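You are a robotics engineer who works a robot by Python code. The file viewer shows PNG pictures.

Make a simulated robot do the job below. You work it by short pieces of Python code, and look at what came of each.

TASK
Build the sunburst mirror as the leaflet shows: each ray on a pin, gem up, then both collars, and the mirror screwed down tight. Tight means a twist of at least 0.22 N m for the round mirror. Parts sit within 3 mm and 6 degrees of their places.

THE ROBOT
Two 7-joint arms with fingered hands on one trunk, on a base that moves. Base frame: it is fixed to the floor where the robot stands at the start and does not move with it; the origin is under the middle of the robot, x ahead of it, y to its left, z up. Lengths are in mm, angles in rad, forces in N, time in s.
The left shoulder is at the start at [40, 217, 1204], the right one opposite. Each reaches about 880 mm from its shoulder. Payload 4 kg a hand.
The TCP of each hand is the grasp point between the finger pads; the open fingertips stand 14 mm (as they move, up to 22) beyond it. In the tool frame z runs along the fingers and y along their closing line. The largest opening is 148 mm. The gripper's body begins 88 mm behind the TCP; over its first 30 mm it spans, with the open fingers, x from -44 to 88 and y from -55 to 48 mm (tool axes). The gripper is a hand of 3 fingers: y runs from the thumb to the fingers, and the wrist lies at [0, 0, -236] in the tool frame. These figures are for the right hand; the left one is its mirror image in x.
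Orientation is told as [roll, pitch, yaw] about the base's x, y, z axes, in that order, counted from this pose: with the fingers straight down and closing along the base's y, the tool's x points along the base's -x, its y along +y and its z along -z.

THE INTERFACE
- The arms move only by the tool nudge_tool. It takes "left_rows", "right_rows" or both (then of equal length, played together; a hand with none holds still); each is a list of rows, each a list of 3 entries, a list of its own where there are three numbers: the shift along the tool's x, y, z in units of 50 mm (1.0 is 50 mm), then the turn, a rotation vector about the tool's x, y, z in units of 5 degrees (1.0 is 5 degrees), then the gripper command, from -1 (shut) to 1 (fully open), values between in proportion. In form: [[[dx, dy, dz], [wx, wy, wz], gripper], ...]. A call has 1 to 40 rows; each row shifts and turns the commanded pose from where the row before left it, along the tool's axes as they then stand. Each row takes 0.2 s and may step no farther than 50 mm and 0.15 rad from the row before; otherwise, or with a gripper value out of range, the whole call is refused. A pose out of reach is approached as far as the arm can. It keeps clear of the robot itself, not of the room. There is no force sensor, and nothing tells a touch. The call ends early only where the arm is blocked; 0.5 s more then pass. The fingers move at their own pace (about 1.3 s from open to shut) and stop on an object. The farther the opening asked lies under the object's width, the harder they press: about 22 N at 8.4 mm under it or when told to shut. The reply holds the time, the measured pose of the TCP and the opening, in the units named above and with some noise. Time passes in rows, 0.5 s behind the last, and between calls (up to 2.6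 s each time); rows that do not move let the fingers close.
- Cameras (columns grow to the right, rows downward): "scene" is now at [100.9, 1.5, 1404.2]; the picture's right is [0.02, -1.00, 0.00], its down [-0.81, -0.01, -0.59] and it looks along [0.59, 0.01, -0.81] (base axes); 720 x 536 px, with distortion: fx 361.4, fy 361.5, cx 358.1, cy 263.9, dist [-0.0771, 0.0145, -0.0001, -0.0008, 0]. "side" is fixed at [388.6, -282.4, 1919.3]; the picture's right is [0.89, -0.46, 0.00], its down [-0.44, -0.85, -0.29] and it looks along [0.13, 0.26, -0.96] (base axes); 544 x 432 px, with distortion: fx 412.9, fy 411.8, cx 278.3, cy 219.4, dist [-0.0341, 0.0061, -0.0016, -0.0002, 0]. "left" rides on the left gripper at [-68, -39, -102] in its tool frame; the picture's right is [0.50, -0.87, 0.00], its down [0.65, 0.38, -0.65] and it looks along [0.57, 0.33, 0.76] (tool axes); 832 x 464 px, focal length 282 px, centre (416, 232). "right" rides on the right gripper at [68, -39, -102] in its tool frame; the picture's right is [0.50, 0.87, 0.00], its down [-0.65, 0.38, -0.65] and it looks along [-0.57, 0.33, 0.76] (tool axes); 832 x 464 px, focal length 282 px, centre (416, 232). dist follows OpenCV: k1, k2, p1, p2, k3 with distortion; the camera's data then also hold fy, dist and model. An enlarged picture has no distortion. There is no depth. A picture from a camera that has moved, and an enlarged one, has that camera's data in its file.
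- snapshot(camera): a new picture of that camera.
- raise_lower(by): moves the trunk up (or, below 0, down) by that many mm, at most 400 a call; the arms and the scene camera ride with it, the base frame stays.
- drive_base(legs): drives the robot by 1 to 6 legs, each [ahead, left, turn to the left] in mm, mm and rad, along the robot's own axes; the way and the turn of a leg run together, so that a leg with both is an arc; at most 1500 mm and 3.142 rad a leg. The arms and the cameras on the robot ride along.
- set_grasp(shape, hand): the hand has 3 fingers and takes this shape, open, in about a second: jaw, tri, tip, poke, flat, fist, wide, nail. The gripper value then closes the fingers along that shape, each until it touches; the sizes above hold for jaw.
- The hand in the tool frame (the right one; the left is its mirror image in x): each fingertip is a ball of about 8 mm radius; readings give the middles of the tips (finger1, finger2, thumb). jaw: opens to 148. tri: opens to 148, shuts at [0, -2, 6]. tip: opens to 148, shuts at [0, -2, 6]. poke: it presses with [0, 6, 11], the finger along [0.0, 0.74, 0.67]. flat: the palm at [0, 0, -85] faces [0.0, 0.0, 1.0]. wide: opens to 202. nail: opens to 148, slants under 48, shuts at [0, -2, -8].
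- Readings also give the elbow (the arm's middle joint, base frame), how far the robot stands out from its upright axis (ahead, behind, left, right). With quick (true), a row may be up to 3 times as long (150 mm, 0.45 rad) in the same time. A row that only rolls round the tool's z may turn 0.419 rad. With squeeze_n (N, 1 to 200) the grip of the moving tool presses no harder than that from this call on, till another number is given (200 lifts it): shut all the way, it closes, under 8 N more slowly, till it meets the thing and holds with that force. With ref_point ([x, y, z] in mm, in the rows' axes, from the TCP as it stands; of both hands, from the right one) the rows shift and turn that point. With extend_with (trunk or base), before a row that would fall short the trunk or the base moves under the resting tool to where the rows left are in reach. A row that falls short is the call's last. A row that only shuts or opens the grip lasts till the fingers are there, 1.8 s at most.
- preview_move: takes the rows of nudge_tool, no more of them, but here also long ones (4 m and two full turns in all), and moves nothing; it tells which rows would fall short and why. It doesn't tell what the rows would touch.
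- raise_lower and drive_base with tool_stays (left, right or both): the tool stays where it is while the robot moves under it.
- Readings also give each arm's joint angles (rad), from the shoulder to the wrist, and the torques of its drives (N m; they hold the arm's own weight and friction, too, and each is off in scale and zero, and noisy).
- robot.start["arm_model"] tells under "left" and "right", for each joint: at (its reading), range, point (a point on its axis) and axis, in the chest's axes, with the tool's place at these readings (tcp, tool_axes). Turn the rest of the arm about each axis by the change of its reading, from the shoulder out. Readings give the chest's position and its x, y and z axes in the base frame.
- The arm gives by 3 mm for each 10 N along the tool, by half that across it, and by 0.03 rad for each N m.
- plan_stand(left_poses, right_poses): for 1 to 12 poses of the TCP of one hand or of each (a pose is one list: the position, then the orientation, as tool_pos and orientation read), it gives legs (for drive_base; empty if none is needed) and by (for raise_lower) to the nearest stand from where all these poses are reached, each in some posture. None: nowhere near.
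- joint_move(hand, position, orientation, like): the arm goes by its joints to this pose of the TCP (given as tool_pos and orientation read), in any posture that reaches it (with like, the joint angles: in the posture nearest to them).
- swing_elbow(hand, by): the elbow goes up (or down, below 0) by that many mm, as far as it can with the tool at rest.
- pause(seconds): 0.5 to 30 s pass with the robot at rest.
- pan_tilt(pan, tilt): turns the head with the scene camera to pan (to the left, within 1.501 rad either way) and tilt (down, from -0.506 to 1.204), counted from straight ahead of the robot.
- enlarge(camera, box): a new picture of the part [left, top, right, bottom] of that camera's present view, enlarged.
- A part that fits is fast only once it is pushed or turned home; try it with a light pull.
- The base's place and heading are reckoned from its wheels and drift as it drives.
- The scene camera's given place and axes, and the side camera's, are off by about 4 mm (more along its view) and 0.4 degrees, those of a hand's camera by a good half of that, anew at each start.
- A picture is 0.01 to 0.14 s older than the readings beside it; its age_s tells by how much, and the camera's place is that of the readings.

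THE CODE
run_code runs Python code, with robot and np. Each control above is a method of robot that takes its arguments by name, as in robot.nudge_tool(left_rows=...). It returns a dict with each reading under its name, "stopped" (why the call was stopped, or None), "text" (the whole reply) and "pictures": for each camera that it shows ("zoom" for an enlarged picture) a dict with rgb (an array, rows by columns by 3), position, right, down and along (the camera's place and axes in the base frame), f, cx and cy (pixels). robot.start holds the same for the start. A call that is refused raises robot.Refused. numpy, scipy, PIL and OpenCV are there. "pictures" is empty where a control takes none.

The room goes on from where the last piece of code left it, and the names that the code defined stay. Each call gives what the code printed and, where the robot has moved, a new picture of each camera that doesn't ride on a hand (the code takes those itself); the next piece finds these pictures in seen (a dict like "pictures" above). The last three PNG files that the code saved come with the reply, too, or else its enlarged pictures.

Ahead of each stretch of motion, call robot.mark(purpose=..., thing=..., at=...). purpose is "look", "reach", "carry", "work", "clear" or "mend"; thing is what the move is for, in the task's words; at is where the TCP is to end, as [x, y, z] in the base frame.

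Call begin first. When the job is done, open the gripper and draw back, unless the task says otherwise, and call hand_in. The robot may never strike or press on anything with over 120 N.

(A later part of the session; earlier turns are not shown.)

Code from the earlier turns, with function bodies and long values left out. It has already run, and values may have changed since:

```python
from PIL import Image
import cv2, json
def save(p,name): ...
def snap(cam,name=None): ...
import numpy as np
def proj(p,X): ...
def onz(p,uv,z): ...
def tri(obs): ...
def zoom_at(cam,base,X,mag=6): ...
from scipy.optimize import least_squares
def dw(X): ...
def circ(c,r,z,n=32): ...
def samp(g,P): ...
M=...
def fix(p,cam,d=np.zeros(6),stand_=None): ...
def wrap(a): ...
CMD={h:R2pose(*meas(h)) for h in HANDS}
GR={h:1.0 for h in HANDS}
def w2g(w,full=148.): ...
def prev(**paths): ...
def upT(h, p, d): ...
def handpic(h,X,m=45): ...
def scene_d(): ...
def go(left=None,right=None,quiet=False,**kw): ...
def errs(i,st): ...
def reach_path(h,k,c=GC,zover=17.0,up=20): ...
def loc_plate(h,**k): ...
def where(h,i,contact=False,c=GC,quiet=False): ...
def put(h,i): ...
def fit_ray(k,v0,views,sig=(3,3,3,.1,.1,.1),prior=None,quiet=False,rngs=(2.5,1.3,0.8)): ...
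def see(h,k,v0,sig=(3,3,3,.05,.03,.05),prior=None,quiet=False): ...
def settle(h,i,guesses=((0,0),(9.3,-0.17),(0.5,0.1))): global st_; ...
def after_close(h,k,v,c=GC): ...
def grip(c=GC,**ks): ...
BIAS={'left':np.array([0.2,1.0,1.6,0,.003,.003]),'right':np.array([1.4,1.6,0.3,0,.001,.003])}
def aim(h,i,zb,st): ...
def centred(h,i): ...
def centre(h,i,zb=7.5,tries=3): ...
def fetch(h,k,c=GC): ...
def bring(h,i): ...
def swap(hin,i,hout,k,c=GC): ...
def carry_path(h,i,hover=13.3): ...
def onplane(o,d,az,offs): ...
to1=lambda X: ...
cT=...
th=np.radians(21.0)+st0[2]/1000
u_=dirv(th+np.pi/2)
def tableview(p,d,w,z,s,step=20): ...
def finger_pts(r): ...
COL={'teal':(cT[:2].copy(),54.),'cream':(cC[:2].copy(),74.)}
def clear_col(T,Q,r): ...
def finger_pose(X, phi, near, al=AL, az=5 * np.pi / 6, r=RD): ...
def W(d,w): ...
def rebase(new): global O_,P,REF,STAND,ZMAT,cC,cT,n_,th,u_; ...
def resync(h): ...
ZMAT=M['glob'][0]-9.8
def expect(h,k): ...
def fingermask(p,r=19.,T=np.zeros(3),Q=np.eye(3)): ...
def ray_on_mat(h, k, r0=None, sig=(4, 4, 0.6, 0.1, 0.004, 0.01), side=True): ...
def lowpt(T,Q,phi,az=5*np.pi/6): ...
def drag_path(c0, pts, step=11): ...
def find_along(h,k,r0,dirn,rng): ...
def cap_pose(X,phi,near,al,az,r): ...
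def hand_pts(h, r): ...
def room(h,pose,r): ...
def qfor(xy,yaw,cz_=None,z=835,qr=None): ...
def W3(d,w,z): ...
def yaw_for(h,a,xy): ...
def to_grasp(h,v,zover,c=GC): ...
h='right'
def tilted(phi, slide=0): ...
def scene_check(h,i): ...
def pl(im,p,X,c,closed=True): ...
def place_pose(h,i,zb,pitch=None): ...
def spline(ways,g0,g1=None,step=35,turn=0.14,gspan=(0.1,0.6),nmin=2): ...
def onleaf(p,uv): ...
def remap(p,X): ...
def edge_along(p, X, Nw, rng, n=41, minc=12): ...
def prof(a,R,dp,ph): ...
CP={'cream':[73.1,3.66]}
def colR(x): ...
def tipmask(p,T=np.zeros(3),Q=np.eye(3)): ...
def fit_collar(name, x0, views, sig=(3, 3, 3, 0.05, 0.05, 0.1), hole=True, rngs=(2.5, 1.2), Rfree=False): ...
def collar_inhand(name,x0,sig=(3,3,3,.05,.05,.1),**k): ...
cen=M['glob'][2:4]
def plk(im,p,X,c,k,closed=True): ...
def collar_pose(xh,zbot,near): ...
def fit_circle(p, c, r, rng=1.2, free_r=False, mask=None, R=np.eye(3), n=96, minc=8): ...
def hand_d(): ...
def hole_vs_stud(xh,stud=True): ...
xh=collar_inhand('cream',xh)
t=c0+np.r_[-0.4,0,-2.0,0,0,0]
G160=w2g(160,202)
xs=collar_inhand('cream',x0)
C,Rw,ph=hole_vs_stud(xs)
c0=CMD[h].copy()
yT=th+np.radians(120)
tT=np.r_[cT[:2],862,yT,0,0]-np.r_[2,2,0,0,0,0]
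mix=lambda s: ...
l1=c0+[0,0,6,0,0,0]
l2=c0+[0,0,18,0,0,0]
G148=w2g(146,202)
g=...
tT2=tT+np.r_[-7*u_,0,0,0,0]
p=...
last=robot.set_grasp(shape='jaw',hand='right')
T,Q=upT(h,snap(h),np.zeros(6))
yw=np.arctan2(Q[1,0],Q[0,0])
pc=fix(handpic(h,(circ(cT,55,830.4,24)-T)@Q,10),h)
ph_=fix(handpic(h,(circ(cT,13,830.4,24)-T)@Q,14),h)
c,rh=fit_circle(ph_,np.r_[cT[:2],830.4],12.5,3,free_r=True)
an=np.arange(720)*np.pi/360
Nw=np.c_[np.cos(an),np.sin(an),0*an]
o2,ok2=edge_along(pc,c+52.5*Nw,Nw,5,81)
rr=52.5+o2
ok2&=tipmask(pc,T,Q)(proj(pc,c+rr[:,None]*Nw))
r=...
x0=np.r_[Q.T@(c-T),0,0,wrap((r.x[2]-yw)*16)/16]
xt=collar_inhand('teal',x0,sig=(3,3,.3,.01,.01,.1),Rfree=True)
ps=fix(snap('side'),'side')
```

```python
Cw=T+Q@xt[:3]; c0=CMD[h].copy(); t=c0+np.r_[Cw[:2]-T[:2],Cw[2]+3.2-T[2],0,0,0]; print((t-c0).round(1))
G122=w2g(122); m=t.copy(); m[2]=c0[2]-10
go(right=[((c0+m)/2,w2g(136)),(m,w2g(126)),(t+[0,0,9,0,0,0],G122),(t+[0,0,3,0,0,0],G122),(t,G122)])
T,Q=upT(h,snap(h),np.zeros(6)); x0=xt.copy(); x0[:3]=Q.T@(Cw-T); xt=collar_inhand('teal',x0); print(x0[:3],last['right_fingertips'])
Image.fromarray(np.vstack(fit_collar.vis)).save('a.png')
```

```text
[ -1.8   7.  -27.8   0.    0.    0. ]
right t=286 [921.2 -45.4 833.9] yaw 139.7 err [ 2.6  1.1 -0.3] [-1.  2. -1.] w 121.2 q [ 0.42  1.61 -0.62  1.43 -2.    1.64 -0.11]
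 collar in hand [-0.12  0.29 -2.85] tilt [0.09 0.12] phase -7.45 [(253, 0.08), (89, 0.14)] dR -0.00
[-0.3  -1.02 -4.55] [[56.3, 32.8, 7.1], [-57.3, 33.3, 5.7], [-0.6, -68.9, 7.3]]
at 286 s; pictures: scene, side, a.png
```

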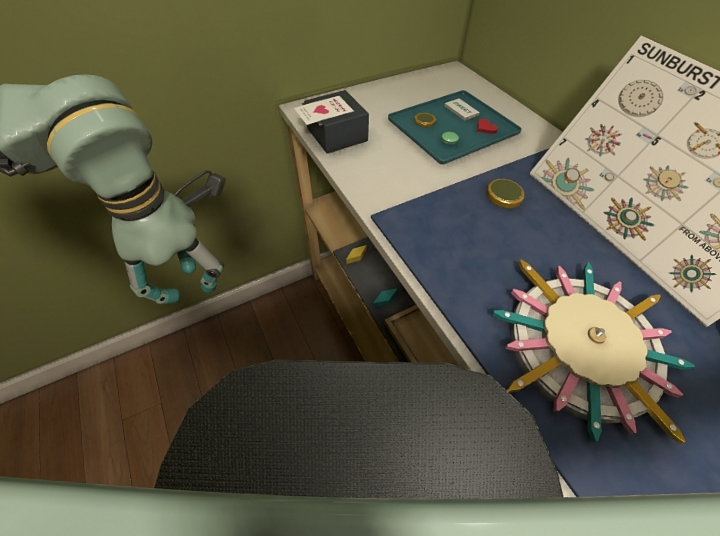

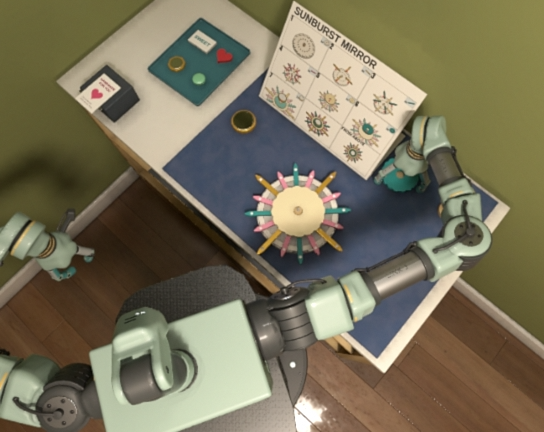

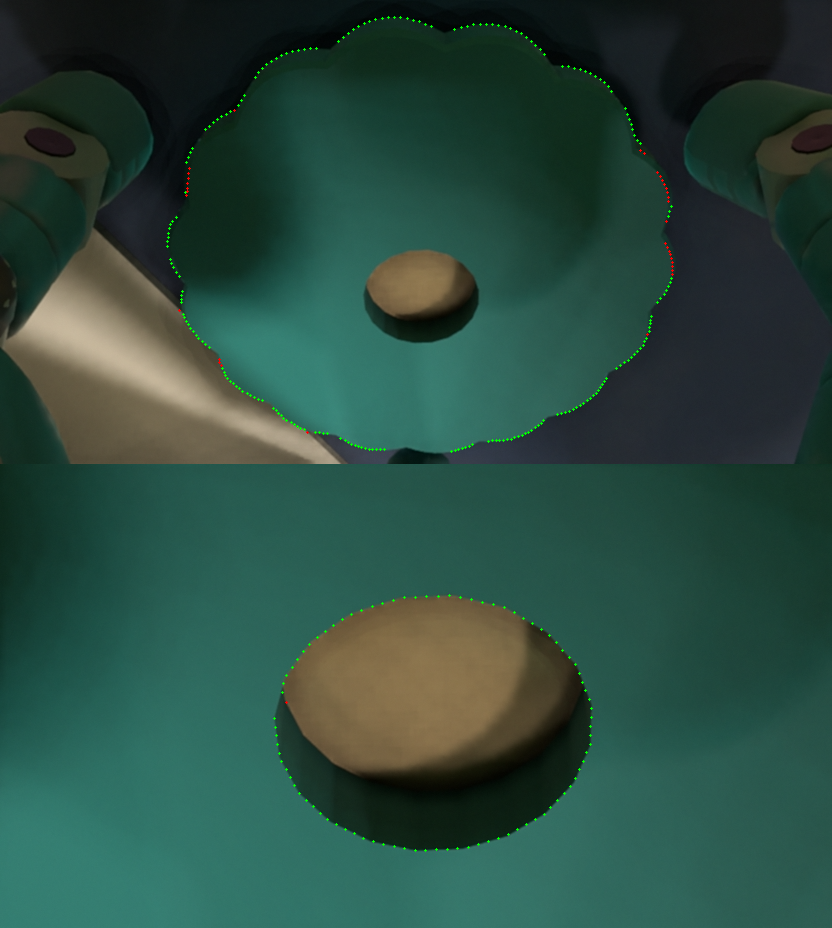

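```python
c0=CMD[h].copy(); g=w2g(90)
go(right=[(c0,g)],squeeze_n=8); print(last['right_fingertips'],last['right_width'])
xt=collar_inhand('teal',xt); assert abs(xt[2]+3)<2 and np.abs(xt[3:5]).max()<0.03
robot.mark(purpose='carry',thing='teal collar',at=[cen[0],cen[1],860.])
go(right=[(c0+np.r_[-e*u_,z,0,0,0],g) for z,e in ((3,0),(9,1),(18,4),(26,9))]); print(last['right_fingertips'],last['right_width'])
xt=collar_inhand('teal',xt); Image.fromarray(np.vstack(fit_collar.vis)).save('a.png')
c0=CMD[h].copy(); BIAS[h]=np.array([2.2,3.9,-0.3,0,0,0])
t=collar_pose(xt,870,np.radians(128))-BIAS[h]; mix=lambda s: c0[3:]+(t[3:]-c0[3:])*s
ways=[c0,np.r_[W(430,280),873,mix(0.02)],np.r_[W(345,280),888,mix(.2)],np.r_[W(260,335),893,mix(.6)],np.r_[W(195,415),890,mix(.95)],t]
p=spline(ways,g,step=34)
for q,_ in p: print(dw(q)[0].round(0),q[2].round(1),np.degrees(q[3]).round(1),room(h,q+BIAS[h],62))
```

```text
right t=287 [921.4 -45.5 834. ] yaw 139.7 err [ 2.8  1.  -0.2] [-1.  1. -2.] w 101.9 q [ 0.42  1.61 -0.62  1.43 -2.    1.64 -0.11]
[[50.3, 28.2, 6.0], [-49.8, 27.9, 5.8], [-0.3, -61.7, 5.8]] 101.9
 collar in hand [-0.18 -2.52 -2.91] tilt [0.07 0.2 ] phase -7.57 [(203, 0.09), (90, 0.12)] dR -0.00
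right t=288 [924.1 -53.3 858.2] yaw 139.7 err [ 2.4  1.7 -2. ] [-1.  1. -2.] w 100.9 q [ 0.43  1.66 -0.61  1.44 -1.98  1.68 -0.14]
[[50.3, 28.2, 6.0], [-49.8, 27.9, 5.8], [-0.3, -61.7, 5.8]] 100.9
 collar in hand [-0.24 -2.69 -2.96] tilt [0.12 0.16] phase -7.45 [(219, 0.08), (90, 0.15)] dR -0.00
[445. 284.] 865.7 139.8 {'wall': 76, 'leaflet': 27, 'teal': 20.3}
[427. 279.] 874.0 139.8 {'wall': 94, 'leaflet': 33, 'teal': 28.6}
[395. 275.] 881.3 139.7 {'wall': 126, 'leaflet': 37, 'teal': 35.9}
[362. 276.] 886.2 139.6 {'wall': 159, 'leaflet': 38, 'teal': 40.9}
[332. 285.] 889.1 139.5 {'wall': 189, 'leaflet': 42, 'teal': 45.6}
[304. 302.] 891.3 139.3 {'wall': 217, 'leaflet': 53, 'teal': 62.4}
[277. 321.] 892.7 139.1 {'wall': 244, 'leaflet': 73, 'teal': 87.0}
[253. 342.] 893.0 138.9 {'wall': 269, 'leaflet': 94, 'teal': 113.4}
[232. 366.] 892.5 138.8 {'wall': 290, 'leaflet': 111, 'teal': 140.5}
[213. 394.] 891.4 138.6 {'wall': 309, 'leaflet': 127, 'teal': 168.9}
[192. 418.] 889.6 138.5 {'wall': 330, 'leaflet': 145, 'teal': 198.2}
[176. 432.] 884.5 138.5 {'wall': 346, 'leaflet': 156, 'teal': 217.2}
[168. 438.] 881.3 138.5 {'wall': 354, 'leaflet': 161, 'teal': 226.8}
at 288 s; pictures: scene, side, a.png
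```

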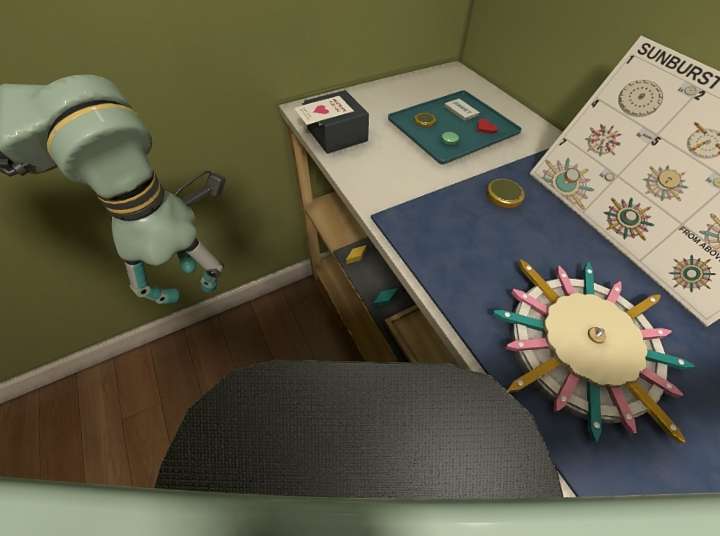

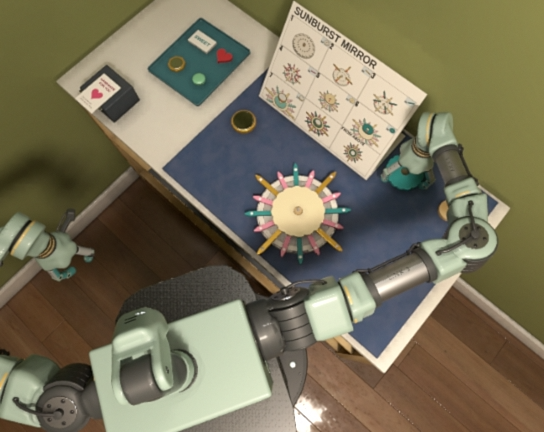

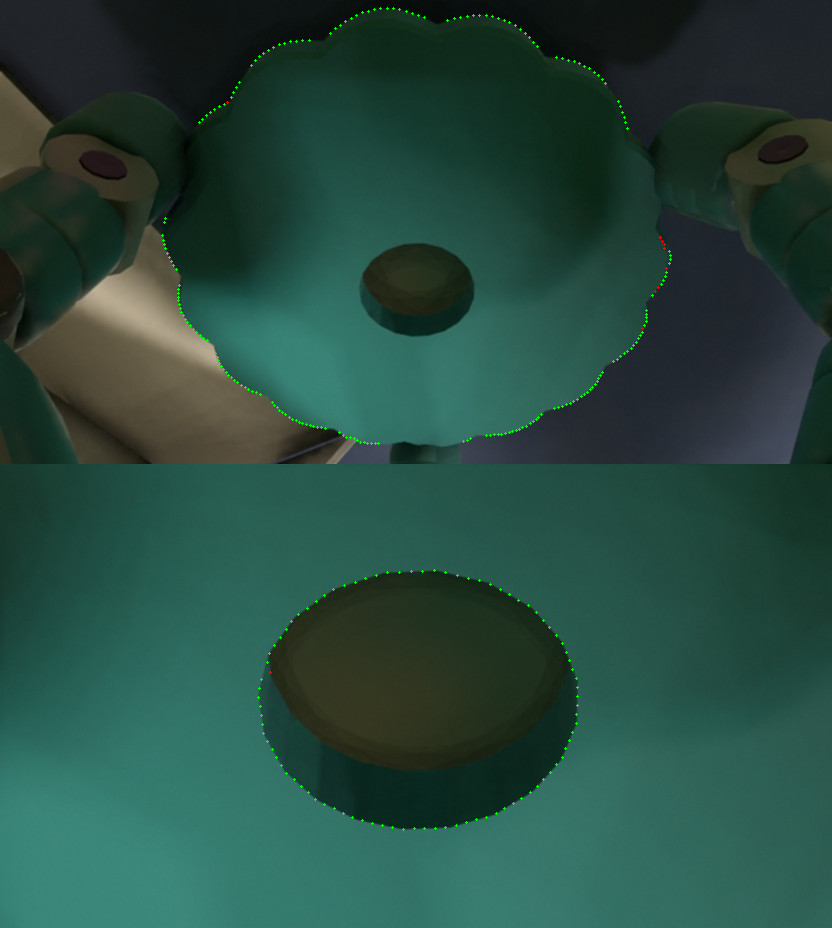

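```python
t2=t-[0,0,13,0,0,0]
p=p[:-1]+[(t,g),(t-[0,0,5,0,0,0],g),(t-[0,0,10,0,0,0],g),(t2,g)]
txt=prev(right=p); assert 'every row is in reach' in txt, txt
go(right=p); xt=collar_inhand('teal',xt); C,Rw,ph=hole_vs_stud(xt); Image.fromarray(hole_vs_stud.vis).save('a.png'); save(snap(h),'r.png')
```

```text
right t=292 [604.8  -8.  868. ] yaw 138.2 err [ 3.1  2.9 -0.3] [-5. -1.  1.] w 100.6 q [ 0.79  1.24 -0.68  2.4  -2.48  2.31  0.76]
 collar in hand [ 0.06 -3.22 -3.46] tilt [0.37 0.17] phase -7.32 [(197, 0.1), (89, 0.11)] dR -0.00
  hole [0.18 0.58] (96, 0.04) stud off [-0.31 -0.12] r 3.00 (79, 0.02)
  hole [-0.3   0.75] (94, 0.05) stud off [0.58 0.2 ] r 3.00 (65, 0.05)
 hole - hub [-0.15  0.86] top z 863.1 miss 0.02 | hand only [0.39 0.58] 864.0 (7, np.float64(0.48)) | tilt [0.21 0.29] phase -0.1
at 292 s; pictures: scene, side, a.png, r.png
```

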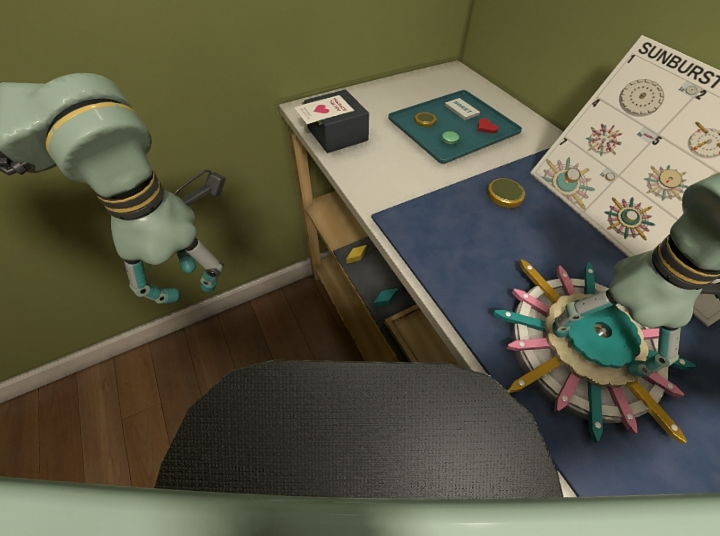

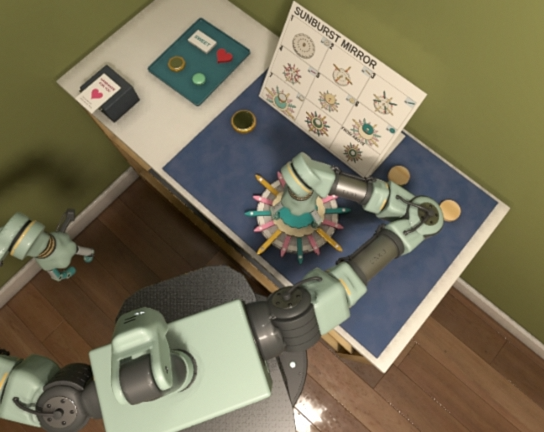

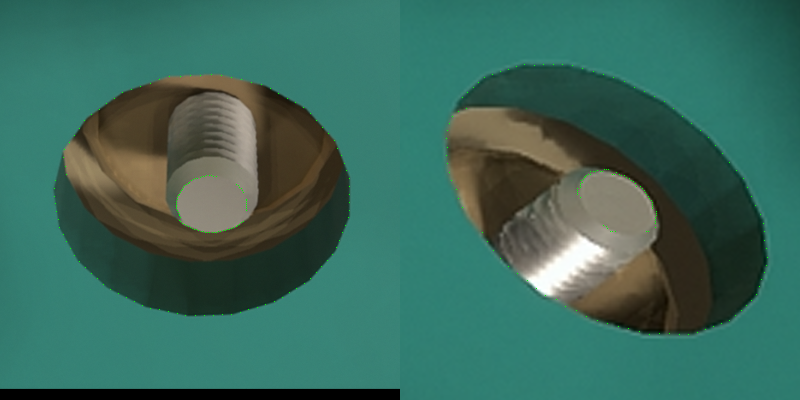

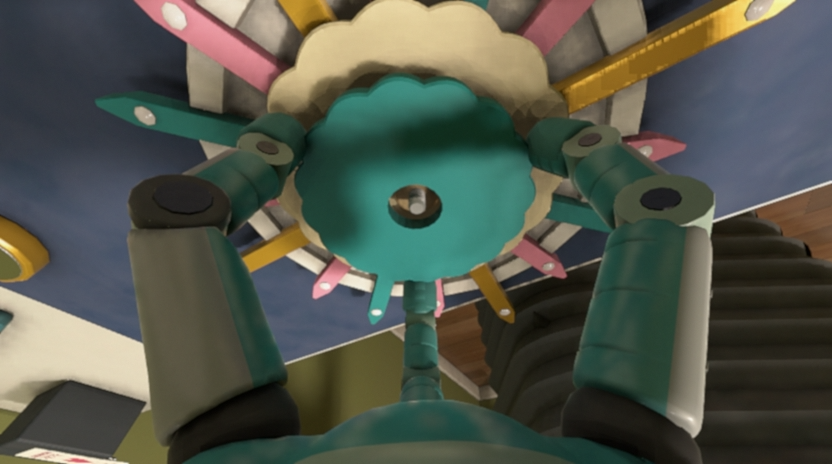

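```python
c0=CMD[h].copy(); e=np.r_[0.0,-0.6,0,0,0,0]
go(right=[(c0+e-[0,0,z,0,0,0],g) for z in (1.5,3,4.7,5.9)]); xt=collar_inhand('teal',xt); C,Rw,ph=hole_vs_stud(xt); Image.fromarray(hole_vs_stud.vis).save('a.png')
```

```text
right t=293 [602.6  -8.9 860.8] yaw 138.2 err [ 0.9  2.6 -1.6] [-5. -1.  1.] w 100.6 q [ 0.77  1.24 -0.68  2.4  -2.49  2.3   0.77]
 collar in hand [ 0.05 -3.33 -3.47] tilt [0.31 0.23] phase -7.23 [(208, 0.07), (90, 0.09)] dR -0.00
  hole [-0.59 -0.16] (96, 0.04) stud off [-0.34  0.01] r 3.00 (77, 0.02)
  hole [-1.03 -0.16] (94, 0.05) stud off [0.58 0.21] r 3.01 (66, 0.06)
 hole - hub [-0.88 -0.03] top z 857.5 miss 0.0 | hand only [-0.4  -0.18] 858.4 (6, np.float64(0.32)) | tilt [0.07 0.39] phase -0.0
at 293 s; pictures: scene, side, a.png
```

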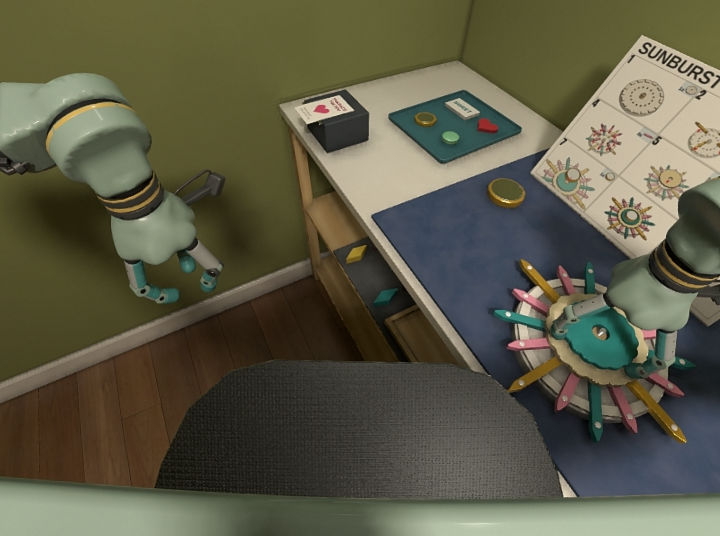

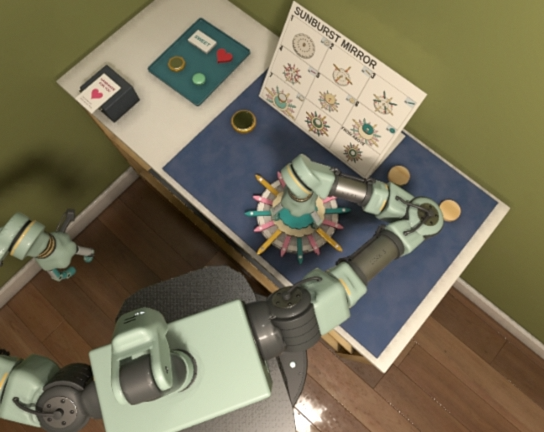

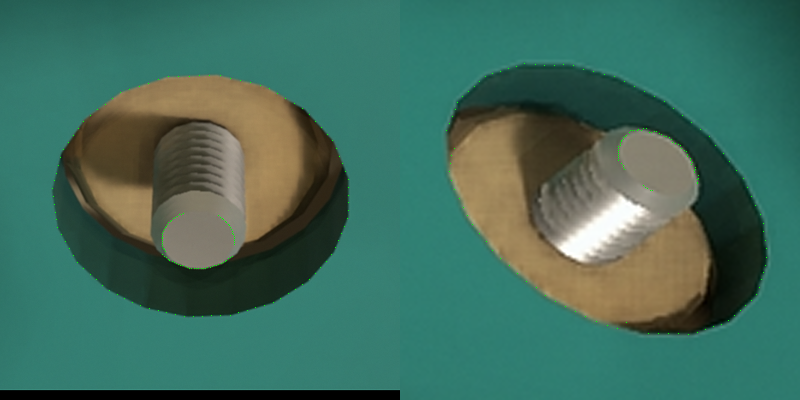

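```python
c0=CMD[h].copy(); t=c0+np.r_[0.5,0,-0.6,0,0,0]
go(right=[(t,g),(t,g)],quiet=True)
robot.mark(purpose='clear',thing='teal collar',at=t[:3].tolist()); go(right=[(t,w2g(114))])
x0=xt.copy(); x0[2]-=3.3
xs=collar_inhand('teal',x0); C,Rw,ph=hole_vs_stud(xs); Image.fromarray(hole_vs_stud.vis).save('a.png')
save(zoom_at('scene',fix(snap('scene'),'scene'),np.array([np.r_[cen,850]]),4),'b.png')
cM=np.r_[W(295,748),820]; dS=scene_d()
pM=fix(zoom_at('scene',fix(snap('scene'),'scene'),np.array([cM]),6),'scene',dS); pMs=fix(zoom_at('side',fix(snap('side'),'side'),np.array([cM]),6),'side')
Image.fromarray(np.hstack([pM['rgb'],cv2.resize(pMs['rgb'],(680,540))])).save('c.png')
```

```text
right t=295 [602.9  -8.9 860.6] yaw 138.2 err [ 0.7  2.6 -1.2] [-5. -1.  1.] w 114.8 q [ 0.77  1.24 -0.68  2.4  -2.48  2.29  0.78]
 collar in hand [ 0.45 -3.89 -7.33] tilt [-0.29  0.26] phase -6.98 [(242, 0.08), (89, 0.1)] dR -0.00
  hole [-0.24  0.59] (96, 0.03) stud off [-0.35  0.02] r 3.00 (73, 0.03)
  hole [-0.56  0.63] (92, 0.05) stud off [0.6 0.2] r 2.96 (61, 0.04)
 hole - hub [-0.47  0.73] top z 853.4 miss 0.02 | hand only [-0.1   0.51] 854.3 (6, np.float64(0.3)) | tilt [-0.32 -0.13] phase 0.3
at 295 s; pictures: scene, side, a.png, b.png, c.png
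```

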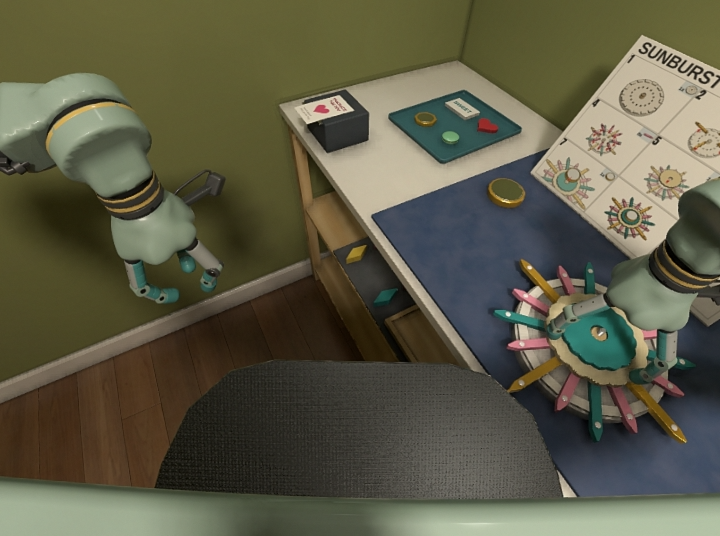

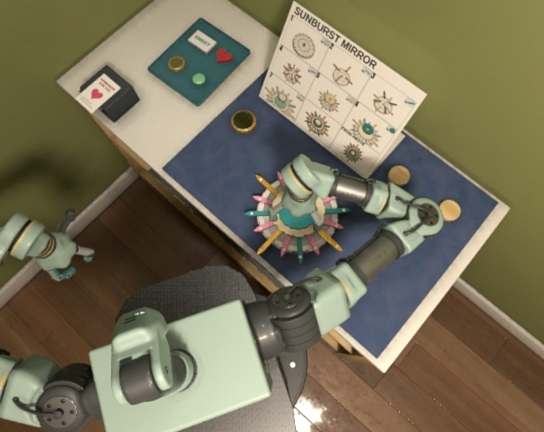

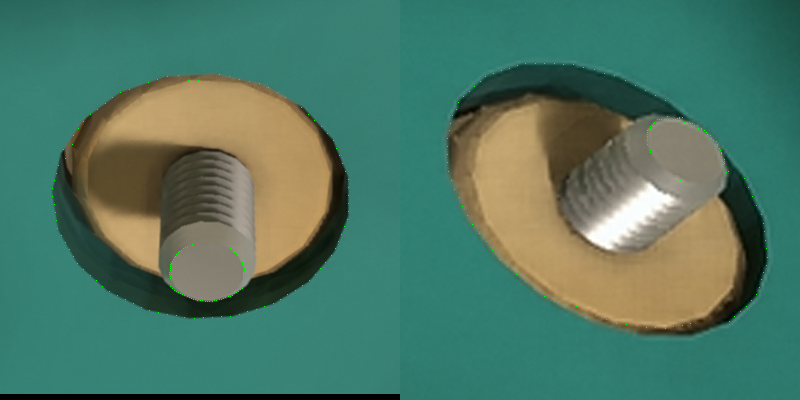

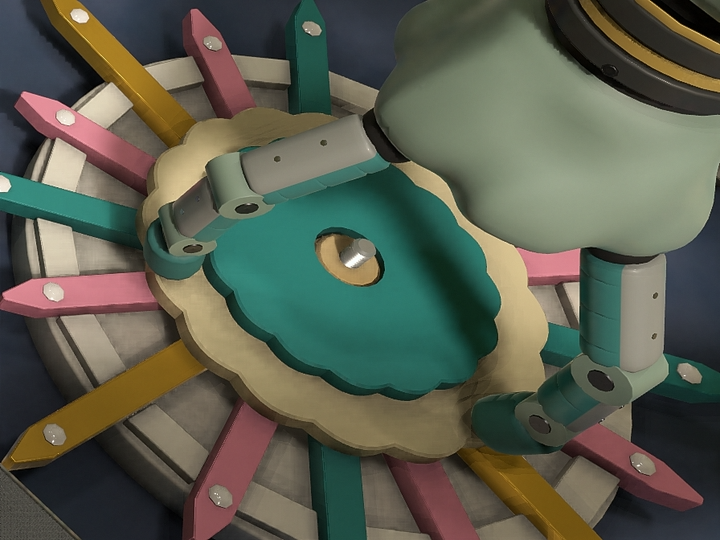

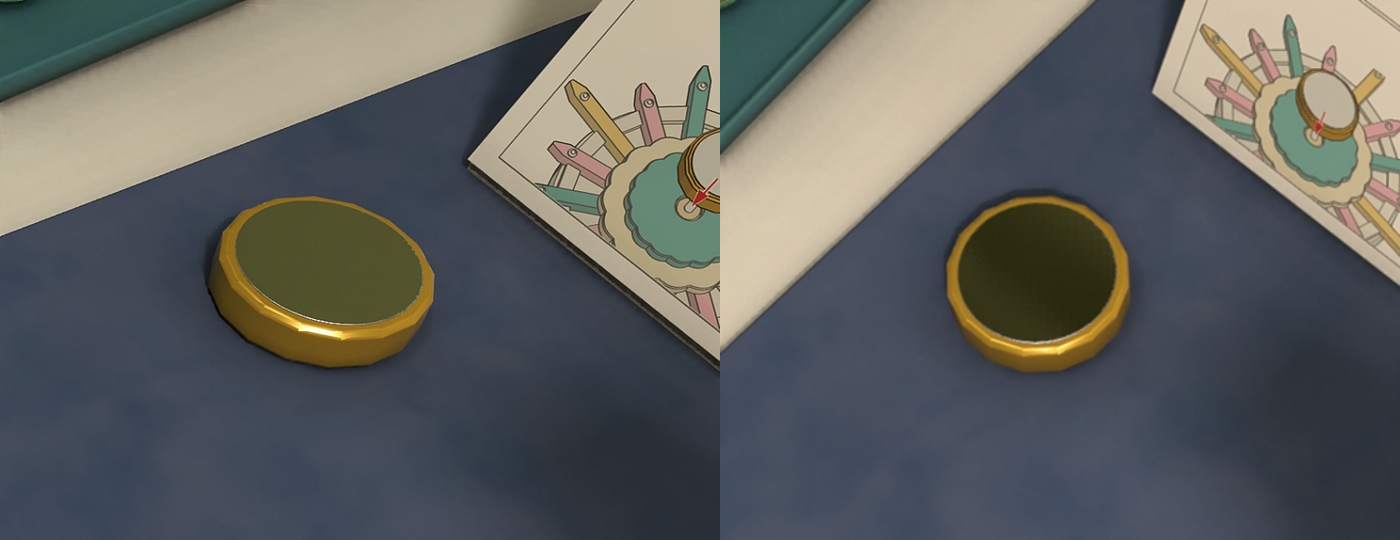

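```python
XT=np.r_[C,0,0,M['glob'][4]+ph]
def goldness(p):
    f=p['rgb'].astype(np.float32); return f
# glass circle from two views
zs=np.arange(820,834,1.); out=[]
c_sc=onz(pM,np.array([329.,262.]),828.); c_sd=onz(pMs,np.array([(1037-720)*544/680,273*432/540]),828.)
X=tri([(pM,np.array([329.,262.])),(pMs,np.array([(1037-720)*544/680,273*432/540]))]); print(X)
X=np.array(X[0] if isinstance(X,tuple) else X)
for z in (824,826,828,830):
    a,ra=fit_circle(pM,np.ravel(onz(pM,np.array([329.,262.]),z)),31,3,free_r=True); qa=fit_circle.q
    b,rb=fit_circle(pMs,np.ravel(onz(pMs,np.array([(1037-720)*544/680,273*432/540]),z)),31,3,free_r=True)
    print(z,a.round(1),round(ra,2),qa,b.round(1),round(rb,2),fit_circle.q)
Image.fromarray(cv2.resize(pM['rgb'][170:390,180:460],None,fx=4,fy=4,interpolation=cv2.INTER_CUBIC)).save('a.png')
```

```text
(array([607.72, 328.15, 824.94]), [np.float64(0.1221978487827601), np.float64(0.12219784878277985)])
824 [608.6 330.1 824. ] 31.81 (95, 0.07) [607.6 328.9 824. ] 31.7 (96, 0.11)
826 [607. 328. 826.] 31.68 (95, 0.07) [607.2 327.7 826. ] 31.64 (96, 0.11)
828 [605.5 325.9 828. ] 31.55 (95, 0.07) [606.8 326.6 828. ] 31.58 (96, 0.11)
830 [603.9 323.9 830. ] 31.42 (94, 0.07) [606.4 325.5 830. ] 31.52 (96, 0.11)
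at 295 s; pictures: a.png
```

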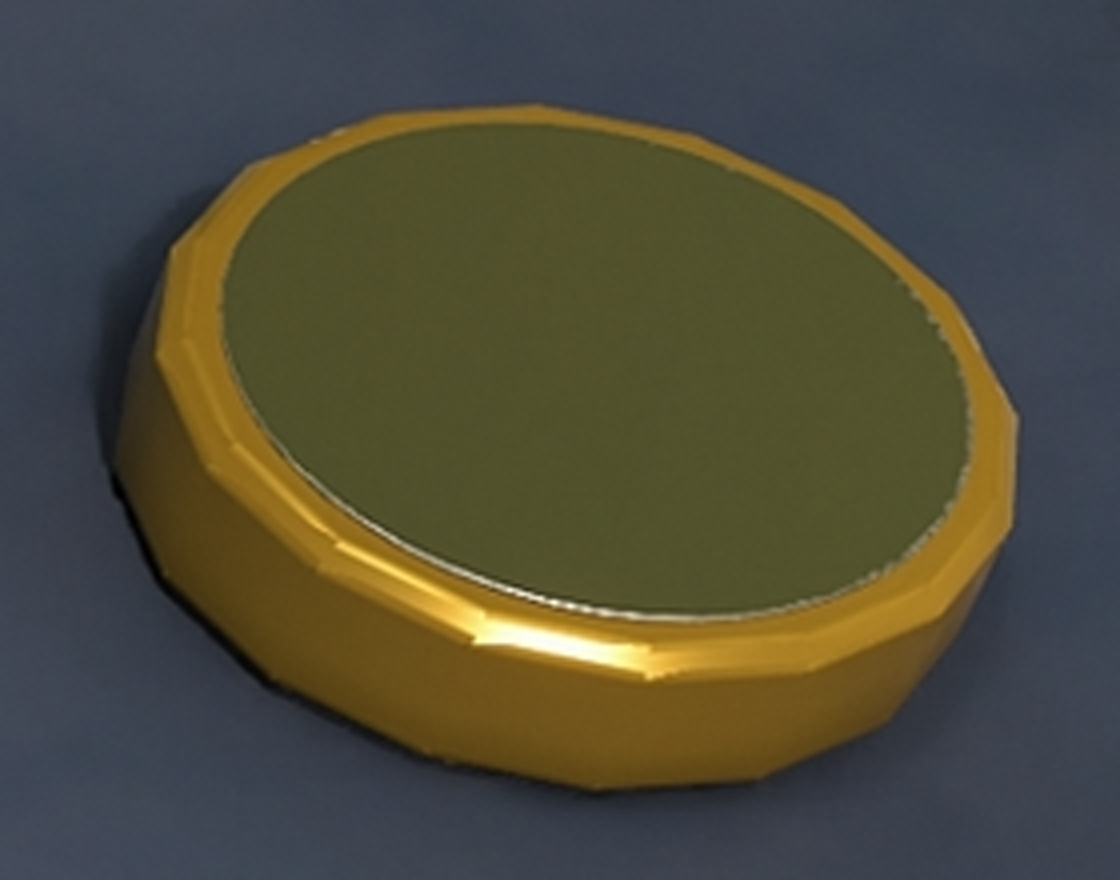

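```python
cM=np.array([607.4,328.3,825.5]); COL.clear(); COL['teal']=(cen.copy(),54.)
c0=CMD[h].copy(); yM=np.radians(236); tM=np.r_[cM[:2],853,yM,0,0]-np.r_[1.5,3,0,0,0,0]; mix=lambda s: c0[3:]+(tM[3:]-c0[3:])*s
l1=c0+[0,0,5,0,0,0]; l2=c0+[0,0,15,0,0,0]; G96=w2g(96)
p=[(l1,GR[h]),(l2,GR[h])]+spline([l2,np.r_[c0[:2]+[0,12],888,mix(.05)],np.r_[604,150,886,mix(.5)],np.r_[605.5,290,865,mix(.92)],tM],GR[h],G96,step=36,gspan=(0.2,0.7))
for q,g in p: print(q[:2].round(0),q[2].round(1),np.degrees(q[3]).round(0),round(g,2),room(h,q+BIAS[h],8+37*(g+1))['leaflet'])
print(prev(right=p)); print([l for l in last['text'].split('\n') if 'allow' in l]); save(snap('right'),'r.png')
```

```text
[602. -11.] 866.8 138.0 0.54 152
[602. -11.] 876.8 138.0 0.54 157
[602.  -6.] 884.1 141.0 0.54 160
[602.   8.] 888.0 146.0 0.54 161
[602.  31.] 887.9 154.0 0.54 158
[603.  57.] 887.6 161.0 0.53 157
[603.  84.] 887.3 169.0 0.49 155
[603. 111.] 886.8 176.0 0.45 143
[604. 138.] 886.3 184.0 0.41 130
[604. 164.] 885.5 191.0 0.38 117
[604. 188.] 883.4 199.0 0.34 106
[605. 213.] 880.1 207.0 0.3 95
[605. 238.] 875.8 214.0 0.3 83
[605. 265.] 870.4 222.0 0.3 71
[606. 293.] 864.3 229.0 0.3 59
[606. 314.] 857.1 234.0 0.3 49
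[606. 325.] 853.0 236.0 0.3 44
every row is in reach
right fingertips at the last pose, as now bent (base frame): [[668.0, 357.0, 846.0], [604.0, 264.0, 846.0], [554.0, 366.0, 846.0]]
["right joints allow a turn about the tool's z of: [2.443, -4.014]"]
at 295 s; pictures: scene, side, r.png
```

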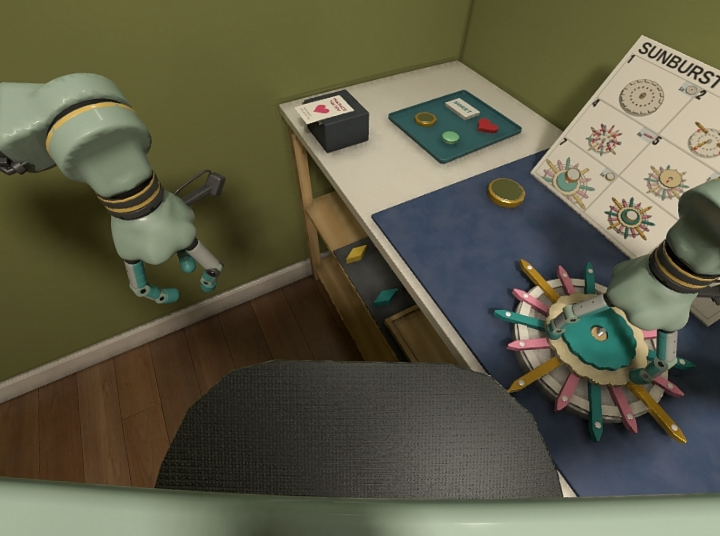

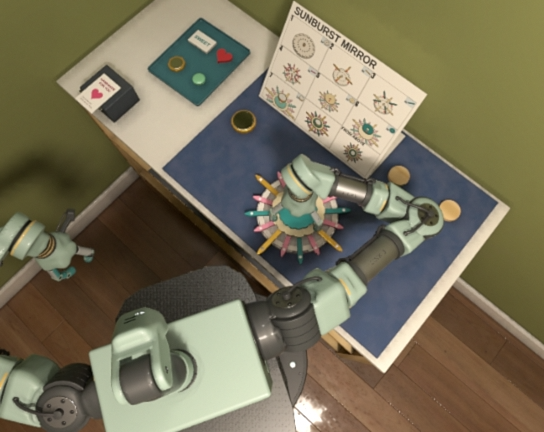

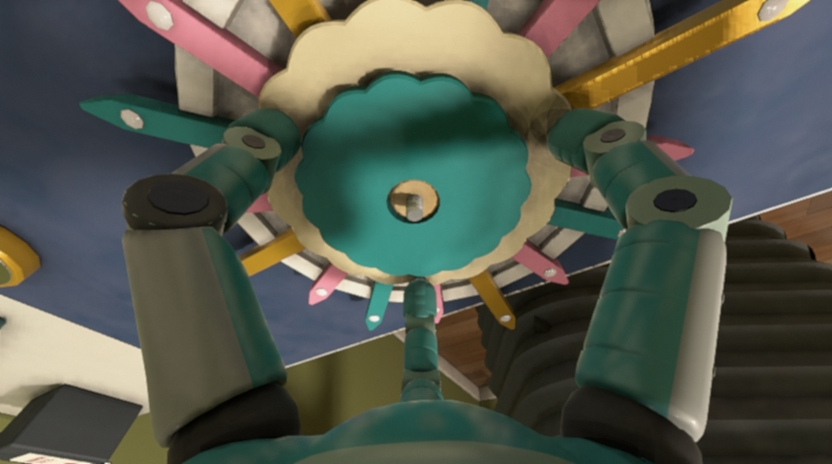

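```python
XT[:3]=[cen[0]-0.45,cen[1]+0.68,853.5]
robot.mark(purpose='reach',thing='mirror',at=[cM[0],cM[1],826.]); go(right=p)
T,Q=upT(h,snap(h),np.zeros(6)); pm=fix(handpic(h,(np.vstack([circ(cM,38,825,16),circ(cM,38,808,16)])-T)@Q,10),h); save(pm,'a.png')
for z in (824,825.5,827):
    a,ra=fit_circle(pm,np.r_[cM[:2],z],31.6,3,free_r=True); print(z,a.round(1),round(ra,2),fit_circle.q)
print(T); save(snap(h),'r.png')
# a free look at the plate with the hand away
dS=scene_d(); pP=fix(zoom_at('scene',fix(snap('scene'),'scene'),np.array([np.r_[cen,850]]),3),'scene',dS); save(pP,'b.png')
```

```text
right t=300 [611.  328.3 852.1] yaw 235.8 err [ 5.1  3.  -0.9] [-4. -0.  1.] w 97.1 q [ 1.48  0.48 -1.41  0.84 -2.35  1.95 -1.42]
824 [607.9 325.7 824. ] 33.25 (75, 0.35)
825.5 [607.5 325.1 825.5] 32.02 (82, 0.07)
827 [607.6 326.1 827. ] 31.64 (82, 0.07)
[610.68 328.34 853.3 ]
at 300 s; pictures: scene, side, a.png, r.png, b.png
```

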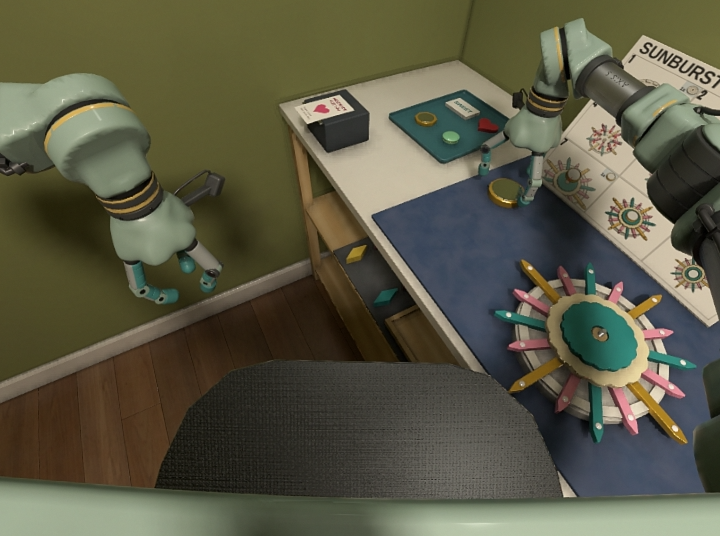

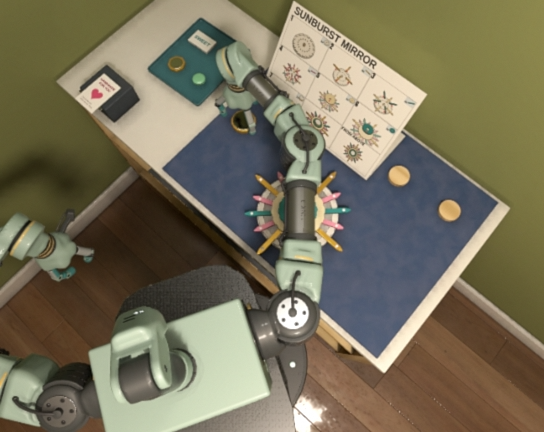

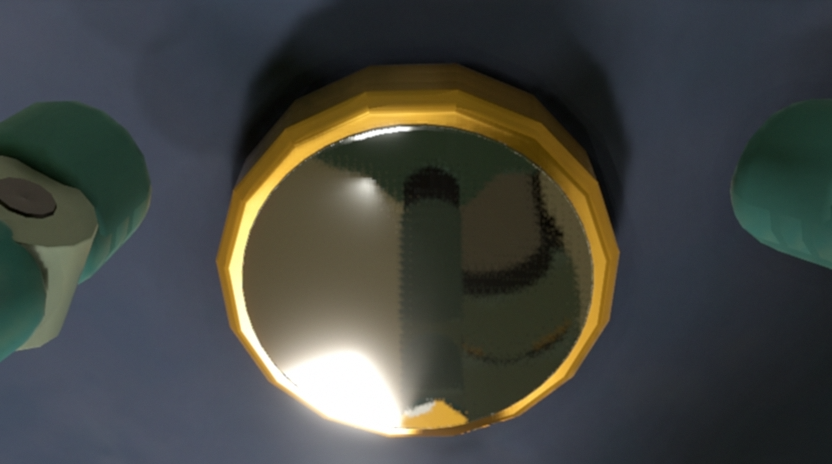

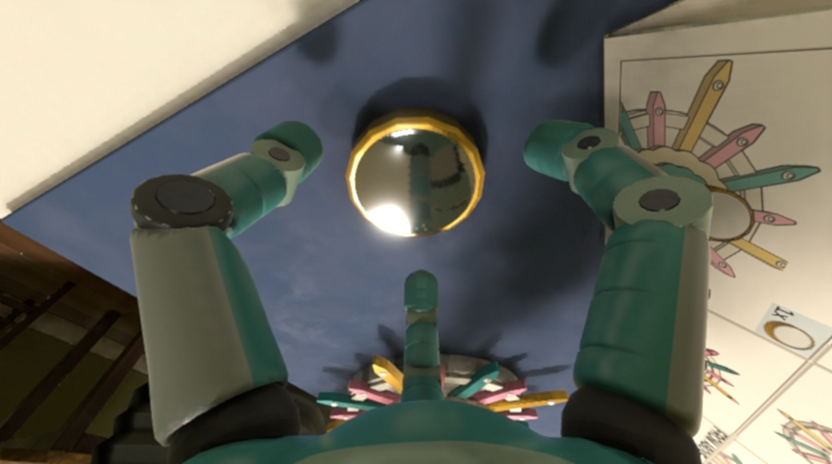

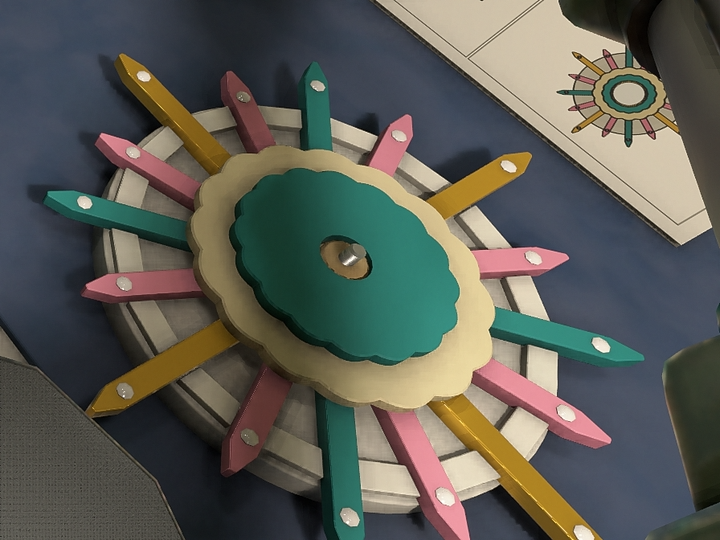

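```python
from scipy.spatial import ConvexHull
MD=dict(R=37.,H=17.,b=2.,bb=0.5,rg=31.6,hg=0.4)
def mirverts(x,D):
    a=np.arange(16)*np.pi/8; L=np.c_[np.cos(a),np.sin(a),0*a]
    V=np.vstack([L*r+[0,0,z] for r,z in ((D['R']-D['bb'],0),(D['R'],D['bb']),(D['R'],D['H']-D['b']),(D['R']-D['b'],D['H']))])
    return x[:3]+V@colR(x).T      # x[:3]: middle of the underside
def img_edges(p,U,N,rng,n=41):
    if '_y' not in p:
        f=p['rgb'].astype(np.float32); p['_y']=cv2.GaussianBlur((f[...,0]-f[...,2]*0.5-f[...,1]*0.5)/(f.sum(-1)+60)*300,(0,0),0.9)
    ss=np.linspace(-1,1,n)[None]*rng[:,None]; P_=U[:,None]+ss[...,None]*N[:,None]; H_,W_=p['_y'].shape
    ins=((P_[...,0]>1)&(P_[...,0]<W_-2)&(P_[...,1]>1)&(P_[...,1]<H_-2)).all(1)
    F=samp(p['_y'],np.clip(P_,-5,3000)); G=F[:,:-2]-F[:,2:]; j=G.argmax(1); ar=np.arange(len(U))
    w=np.clip(G-0.4*G[ar,j][:,None],0,None)*(np.abs(np.arange(n-2)[None]-j[:,None])<=7); off=(w*ss[:,1:-1]).sum(1)/(w.sum(1)+1e-9)
    con=F[ar,np.clip(j-6,0,n-1)]-F[ar,np.clip(j+8,0,n-1)]
    return U+off[:,None]*N,ins&(con>9)&(j>1)&(j<n-4)
def fit_mirror(x0,views,sig=(3,3,3,.05,.05,.2),dims=(),rngs=(2.5,1.3,0.9),glass=True):
    x=np.r_[x0,[MD[k] for k in dims]]; Dof=lambda x:{**MD,**dict(zip(dims,x[6:]))}; ag=np.arange(48)*np.pi/24; Lg=np.c_[np.cos(ag),np.sin(ag),0*ag]
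    gl=lambda x:x[:3]+(Lg*Dof(x)['rg']+[0,0,Dof(x)['H']+Dof(x)['hg']])@colR(x).T
    for rng in rngs:
        O=[]
        for p,m in views:
            V=mirverts(x,Dof(x)); uv=proj(p,V); hv=ConvexHull(uv).vertices; A=[];B=[];S=[]
            for a,b in zip(hv,np.roll(hv,-1)):
                n=int(np.linalg.norm(V[a]-V[b])/2.0)
                for s in (np.arange(n)+.5)/max(n,1): A.append(a);B.append(b);S.append(s)
            A=np.array(A);B=np.array(B);S=np.array(S)[:,None]; X=V[A]*(1-S)+V[B]*S; tv=uv[B]-uv[A]; N=np.c_[tv[:,1],-tv[:,0]]; N/=np.linalg.norm(N,axis=1)[:,None]
            N*=np.sign(np.sum(N*(proj(p,X)-uv.mean(0)),1))[:,None]; k=p['f']/((X-p['position'])@p['along'])
            U,ok=img_edges(p,proj(p,X),N,rng*k)
            if m: ok&=m(U)
            G=gl(x); ug=proj(p,G); tv=np.roll(ug,-1,0)-np.roll(ug,1,0); Ng=np.c_[tv[:,1],-tv[:,0]]; Ng/=np.linalg.norm(Ng,axis=1)[:,None]; Ng*=-np.sign(np.sum(Ng*(ug-ug.mean(0)),1))[:,None]
            kg=p['f']/((G-p['position'])@p['along']); Ug,okg=img_edges(p,ug,Ng,min(rng,1.3)*kg); okg&=bool(glass and rng<2)
            if m: okg&=m(Ug)
            O.append((p,A,B,S,U,N,k,ok,Ug,Ng,kg,okg))
        def rs(x):
            V=mirverts(x,Dof(x)); G=gl(x)
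            return [np.r_[(np.sum((proj(p,V[A]*(1-S)+V[B]*S)-U)*N,1)/k)[ok],(np.sum((proj(p,G)-Ug)*Ng,1)/kg)[okg]] for p,A,B,S,U,N,k,ok,Ug,Ng,kg,okg in O]
        def f(x):
            r=np.concatenate(rs(x))/.2; r=np.sign(r)*np.sqrt(np.log1p(r**2)); return np.r_[r,(x[:6]-x0)/sig,(x[6:]-[MD[k] for k in dims])/1.0]
        x=least_squares(f,x).x
    vis=[]
    for o,r in zip(O,rs(x)):
        im=o[0]['rgb'].copy()
        for u,e in zip(np.vstack([o[4][o[7]],o[8][o[11]]]),r): cv2.circle(im,(int(round(u[0])),int(round(u[1]))),1,(0,255,0) if abs(e)<.3 else (255,0,0),-1)
        vis.append(im)
    fit_mirror.vis=vis; fit_mirror.q=[(len(r),round(float(np.median(np.abs(r))),2)) for r in rs(x) if len(r)]; fit_mirror.score=sum(np.exp(-(r/.15)**2).sum() for r in rs(x)); fit_mirror.D=Dof(x); return x[:6]
best=None
for ph0 in (0,.13,.26):
    x=fit_mirror(np.r_[607.5,325.8,809.3,0,0,ph0],[(pm,None)],sig=(3,3,.02,.002,.002,.2),dims=('R','H','b','rg'),rngs=(3,2.5,1.3,.9))
    print(x.round(2),fit_mirror.D,fit_mirror.q,round(fit_mirror.score))
    if best is None or fit_mirror.score>best[0]: best=(fit_mirror.score,x,fit_mirror.vis[0])
xs_=fit_mirror(np.r_[607.4,328.3,ZMAT,0,0,best[1][5]],[(pM,None)],sig=(3,3,.02,.002,.002,.2),dims=('R','H','b','rg'),rngs=(3,2.5,1.3,.9)); print(xs_.round(2),fit_mirror.D,fit_mirror.q)
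Image.fromarray(best[2]).save('a.png'); Image.fromarray(cv2.resize(fit_mirror.vis[0][170:390,180:460],None,fx=3,fy=3)).save('b.png')
```

```text
[607.53 324.8  809.3    0.     0.     0.14] {'R': np.float64(37.32970019251172), 'H': np.float64(15.183454207975922), 'b': np.float64(1.7295725332198255), 'bb': 0.5, 'rg': np.float64(32.04684500901084), 'hg': 0.4} [(143, 0.05)] 105
[607.53 324.82 809.3   -0.     0.     0.14] {'R': np.float64(37.31913032103853), 'H': np.float64(15.177392009158176), 'b': np.float64(1.698992540922009), 'bb': 0.5, 'rg': np.float64(32.03575930335108), 'hg': 0.4} [(144, 0.06)] 106
[607.53 324.82 809.3   -0.     0.     0.14] {'R': np.float64(37.317957580646954), 'H': np.float64(15.168053215028177), 'b': np.float64(1.6845045932987583), 'bb': 0.5, 'rg': np.float64(32.03320966600009), 'hg': 0.4} [(144, 0.06)] 106
[608.04 329.08 808.38   0.    -0.     0.14] {'R': np.float64(37.0329085185822), 'H': np.float64(15.720955465022659), 'b': np.float64(1.6929354683344278), 'bb': 0.5, 'rg': np.float64(32.15110595934694), 'hg': 0.4} [(168, 0.06)]
at 300 s; pictures: a.png, b.png
```

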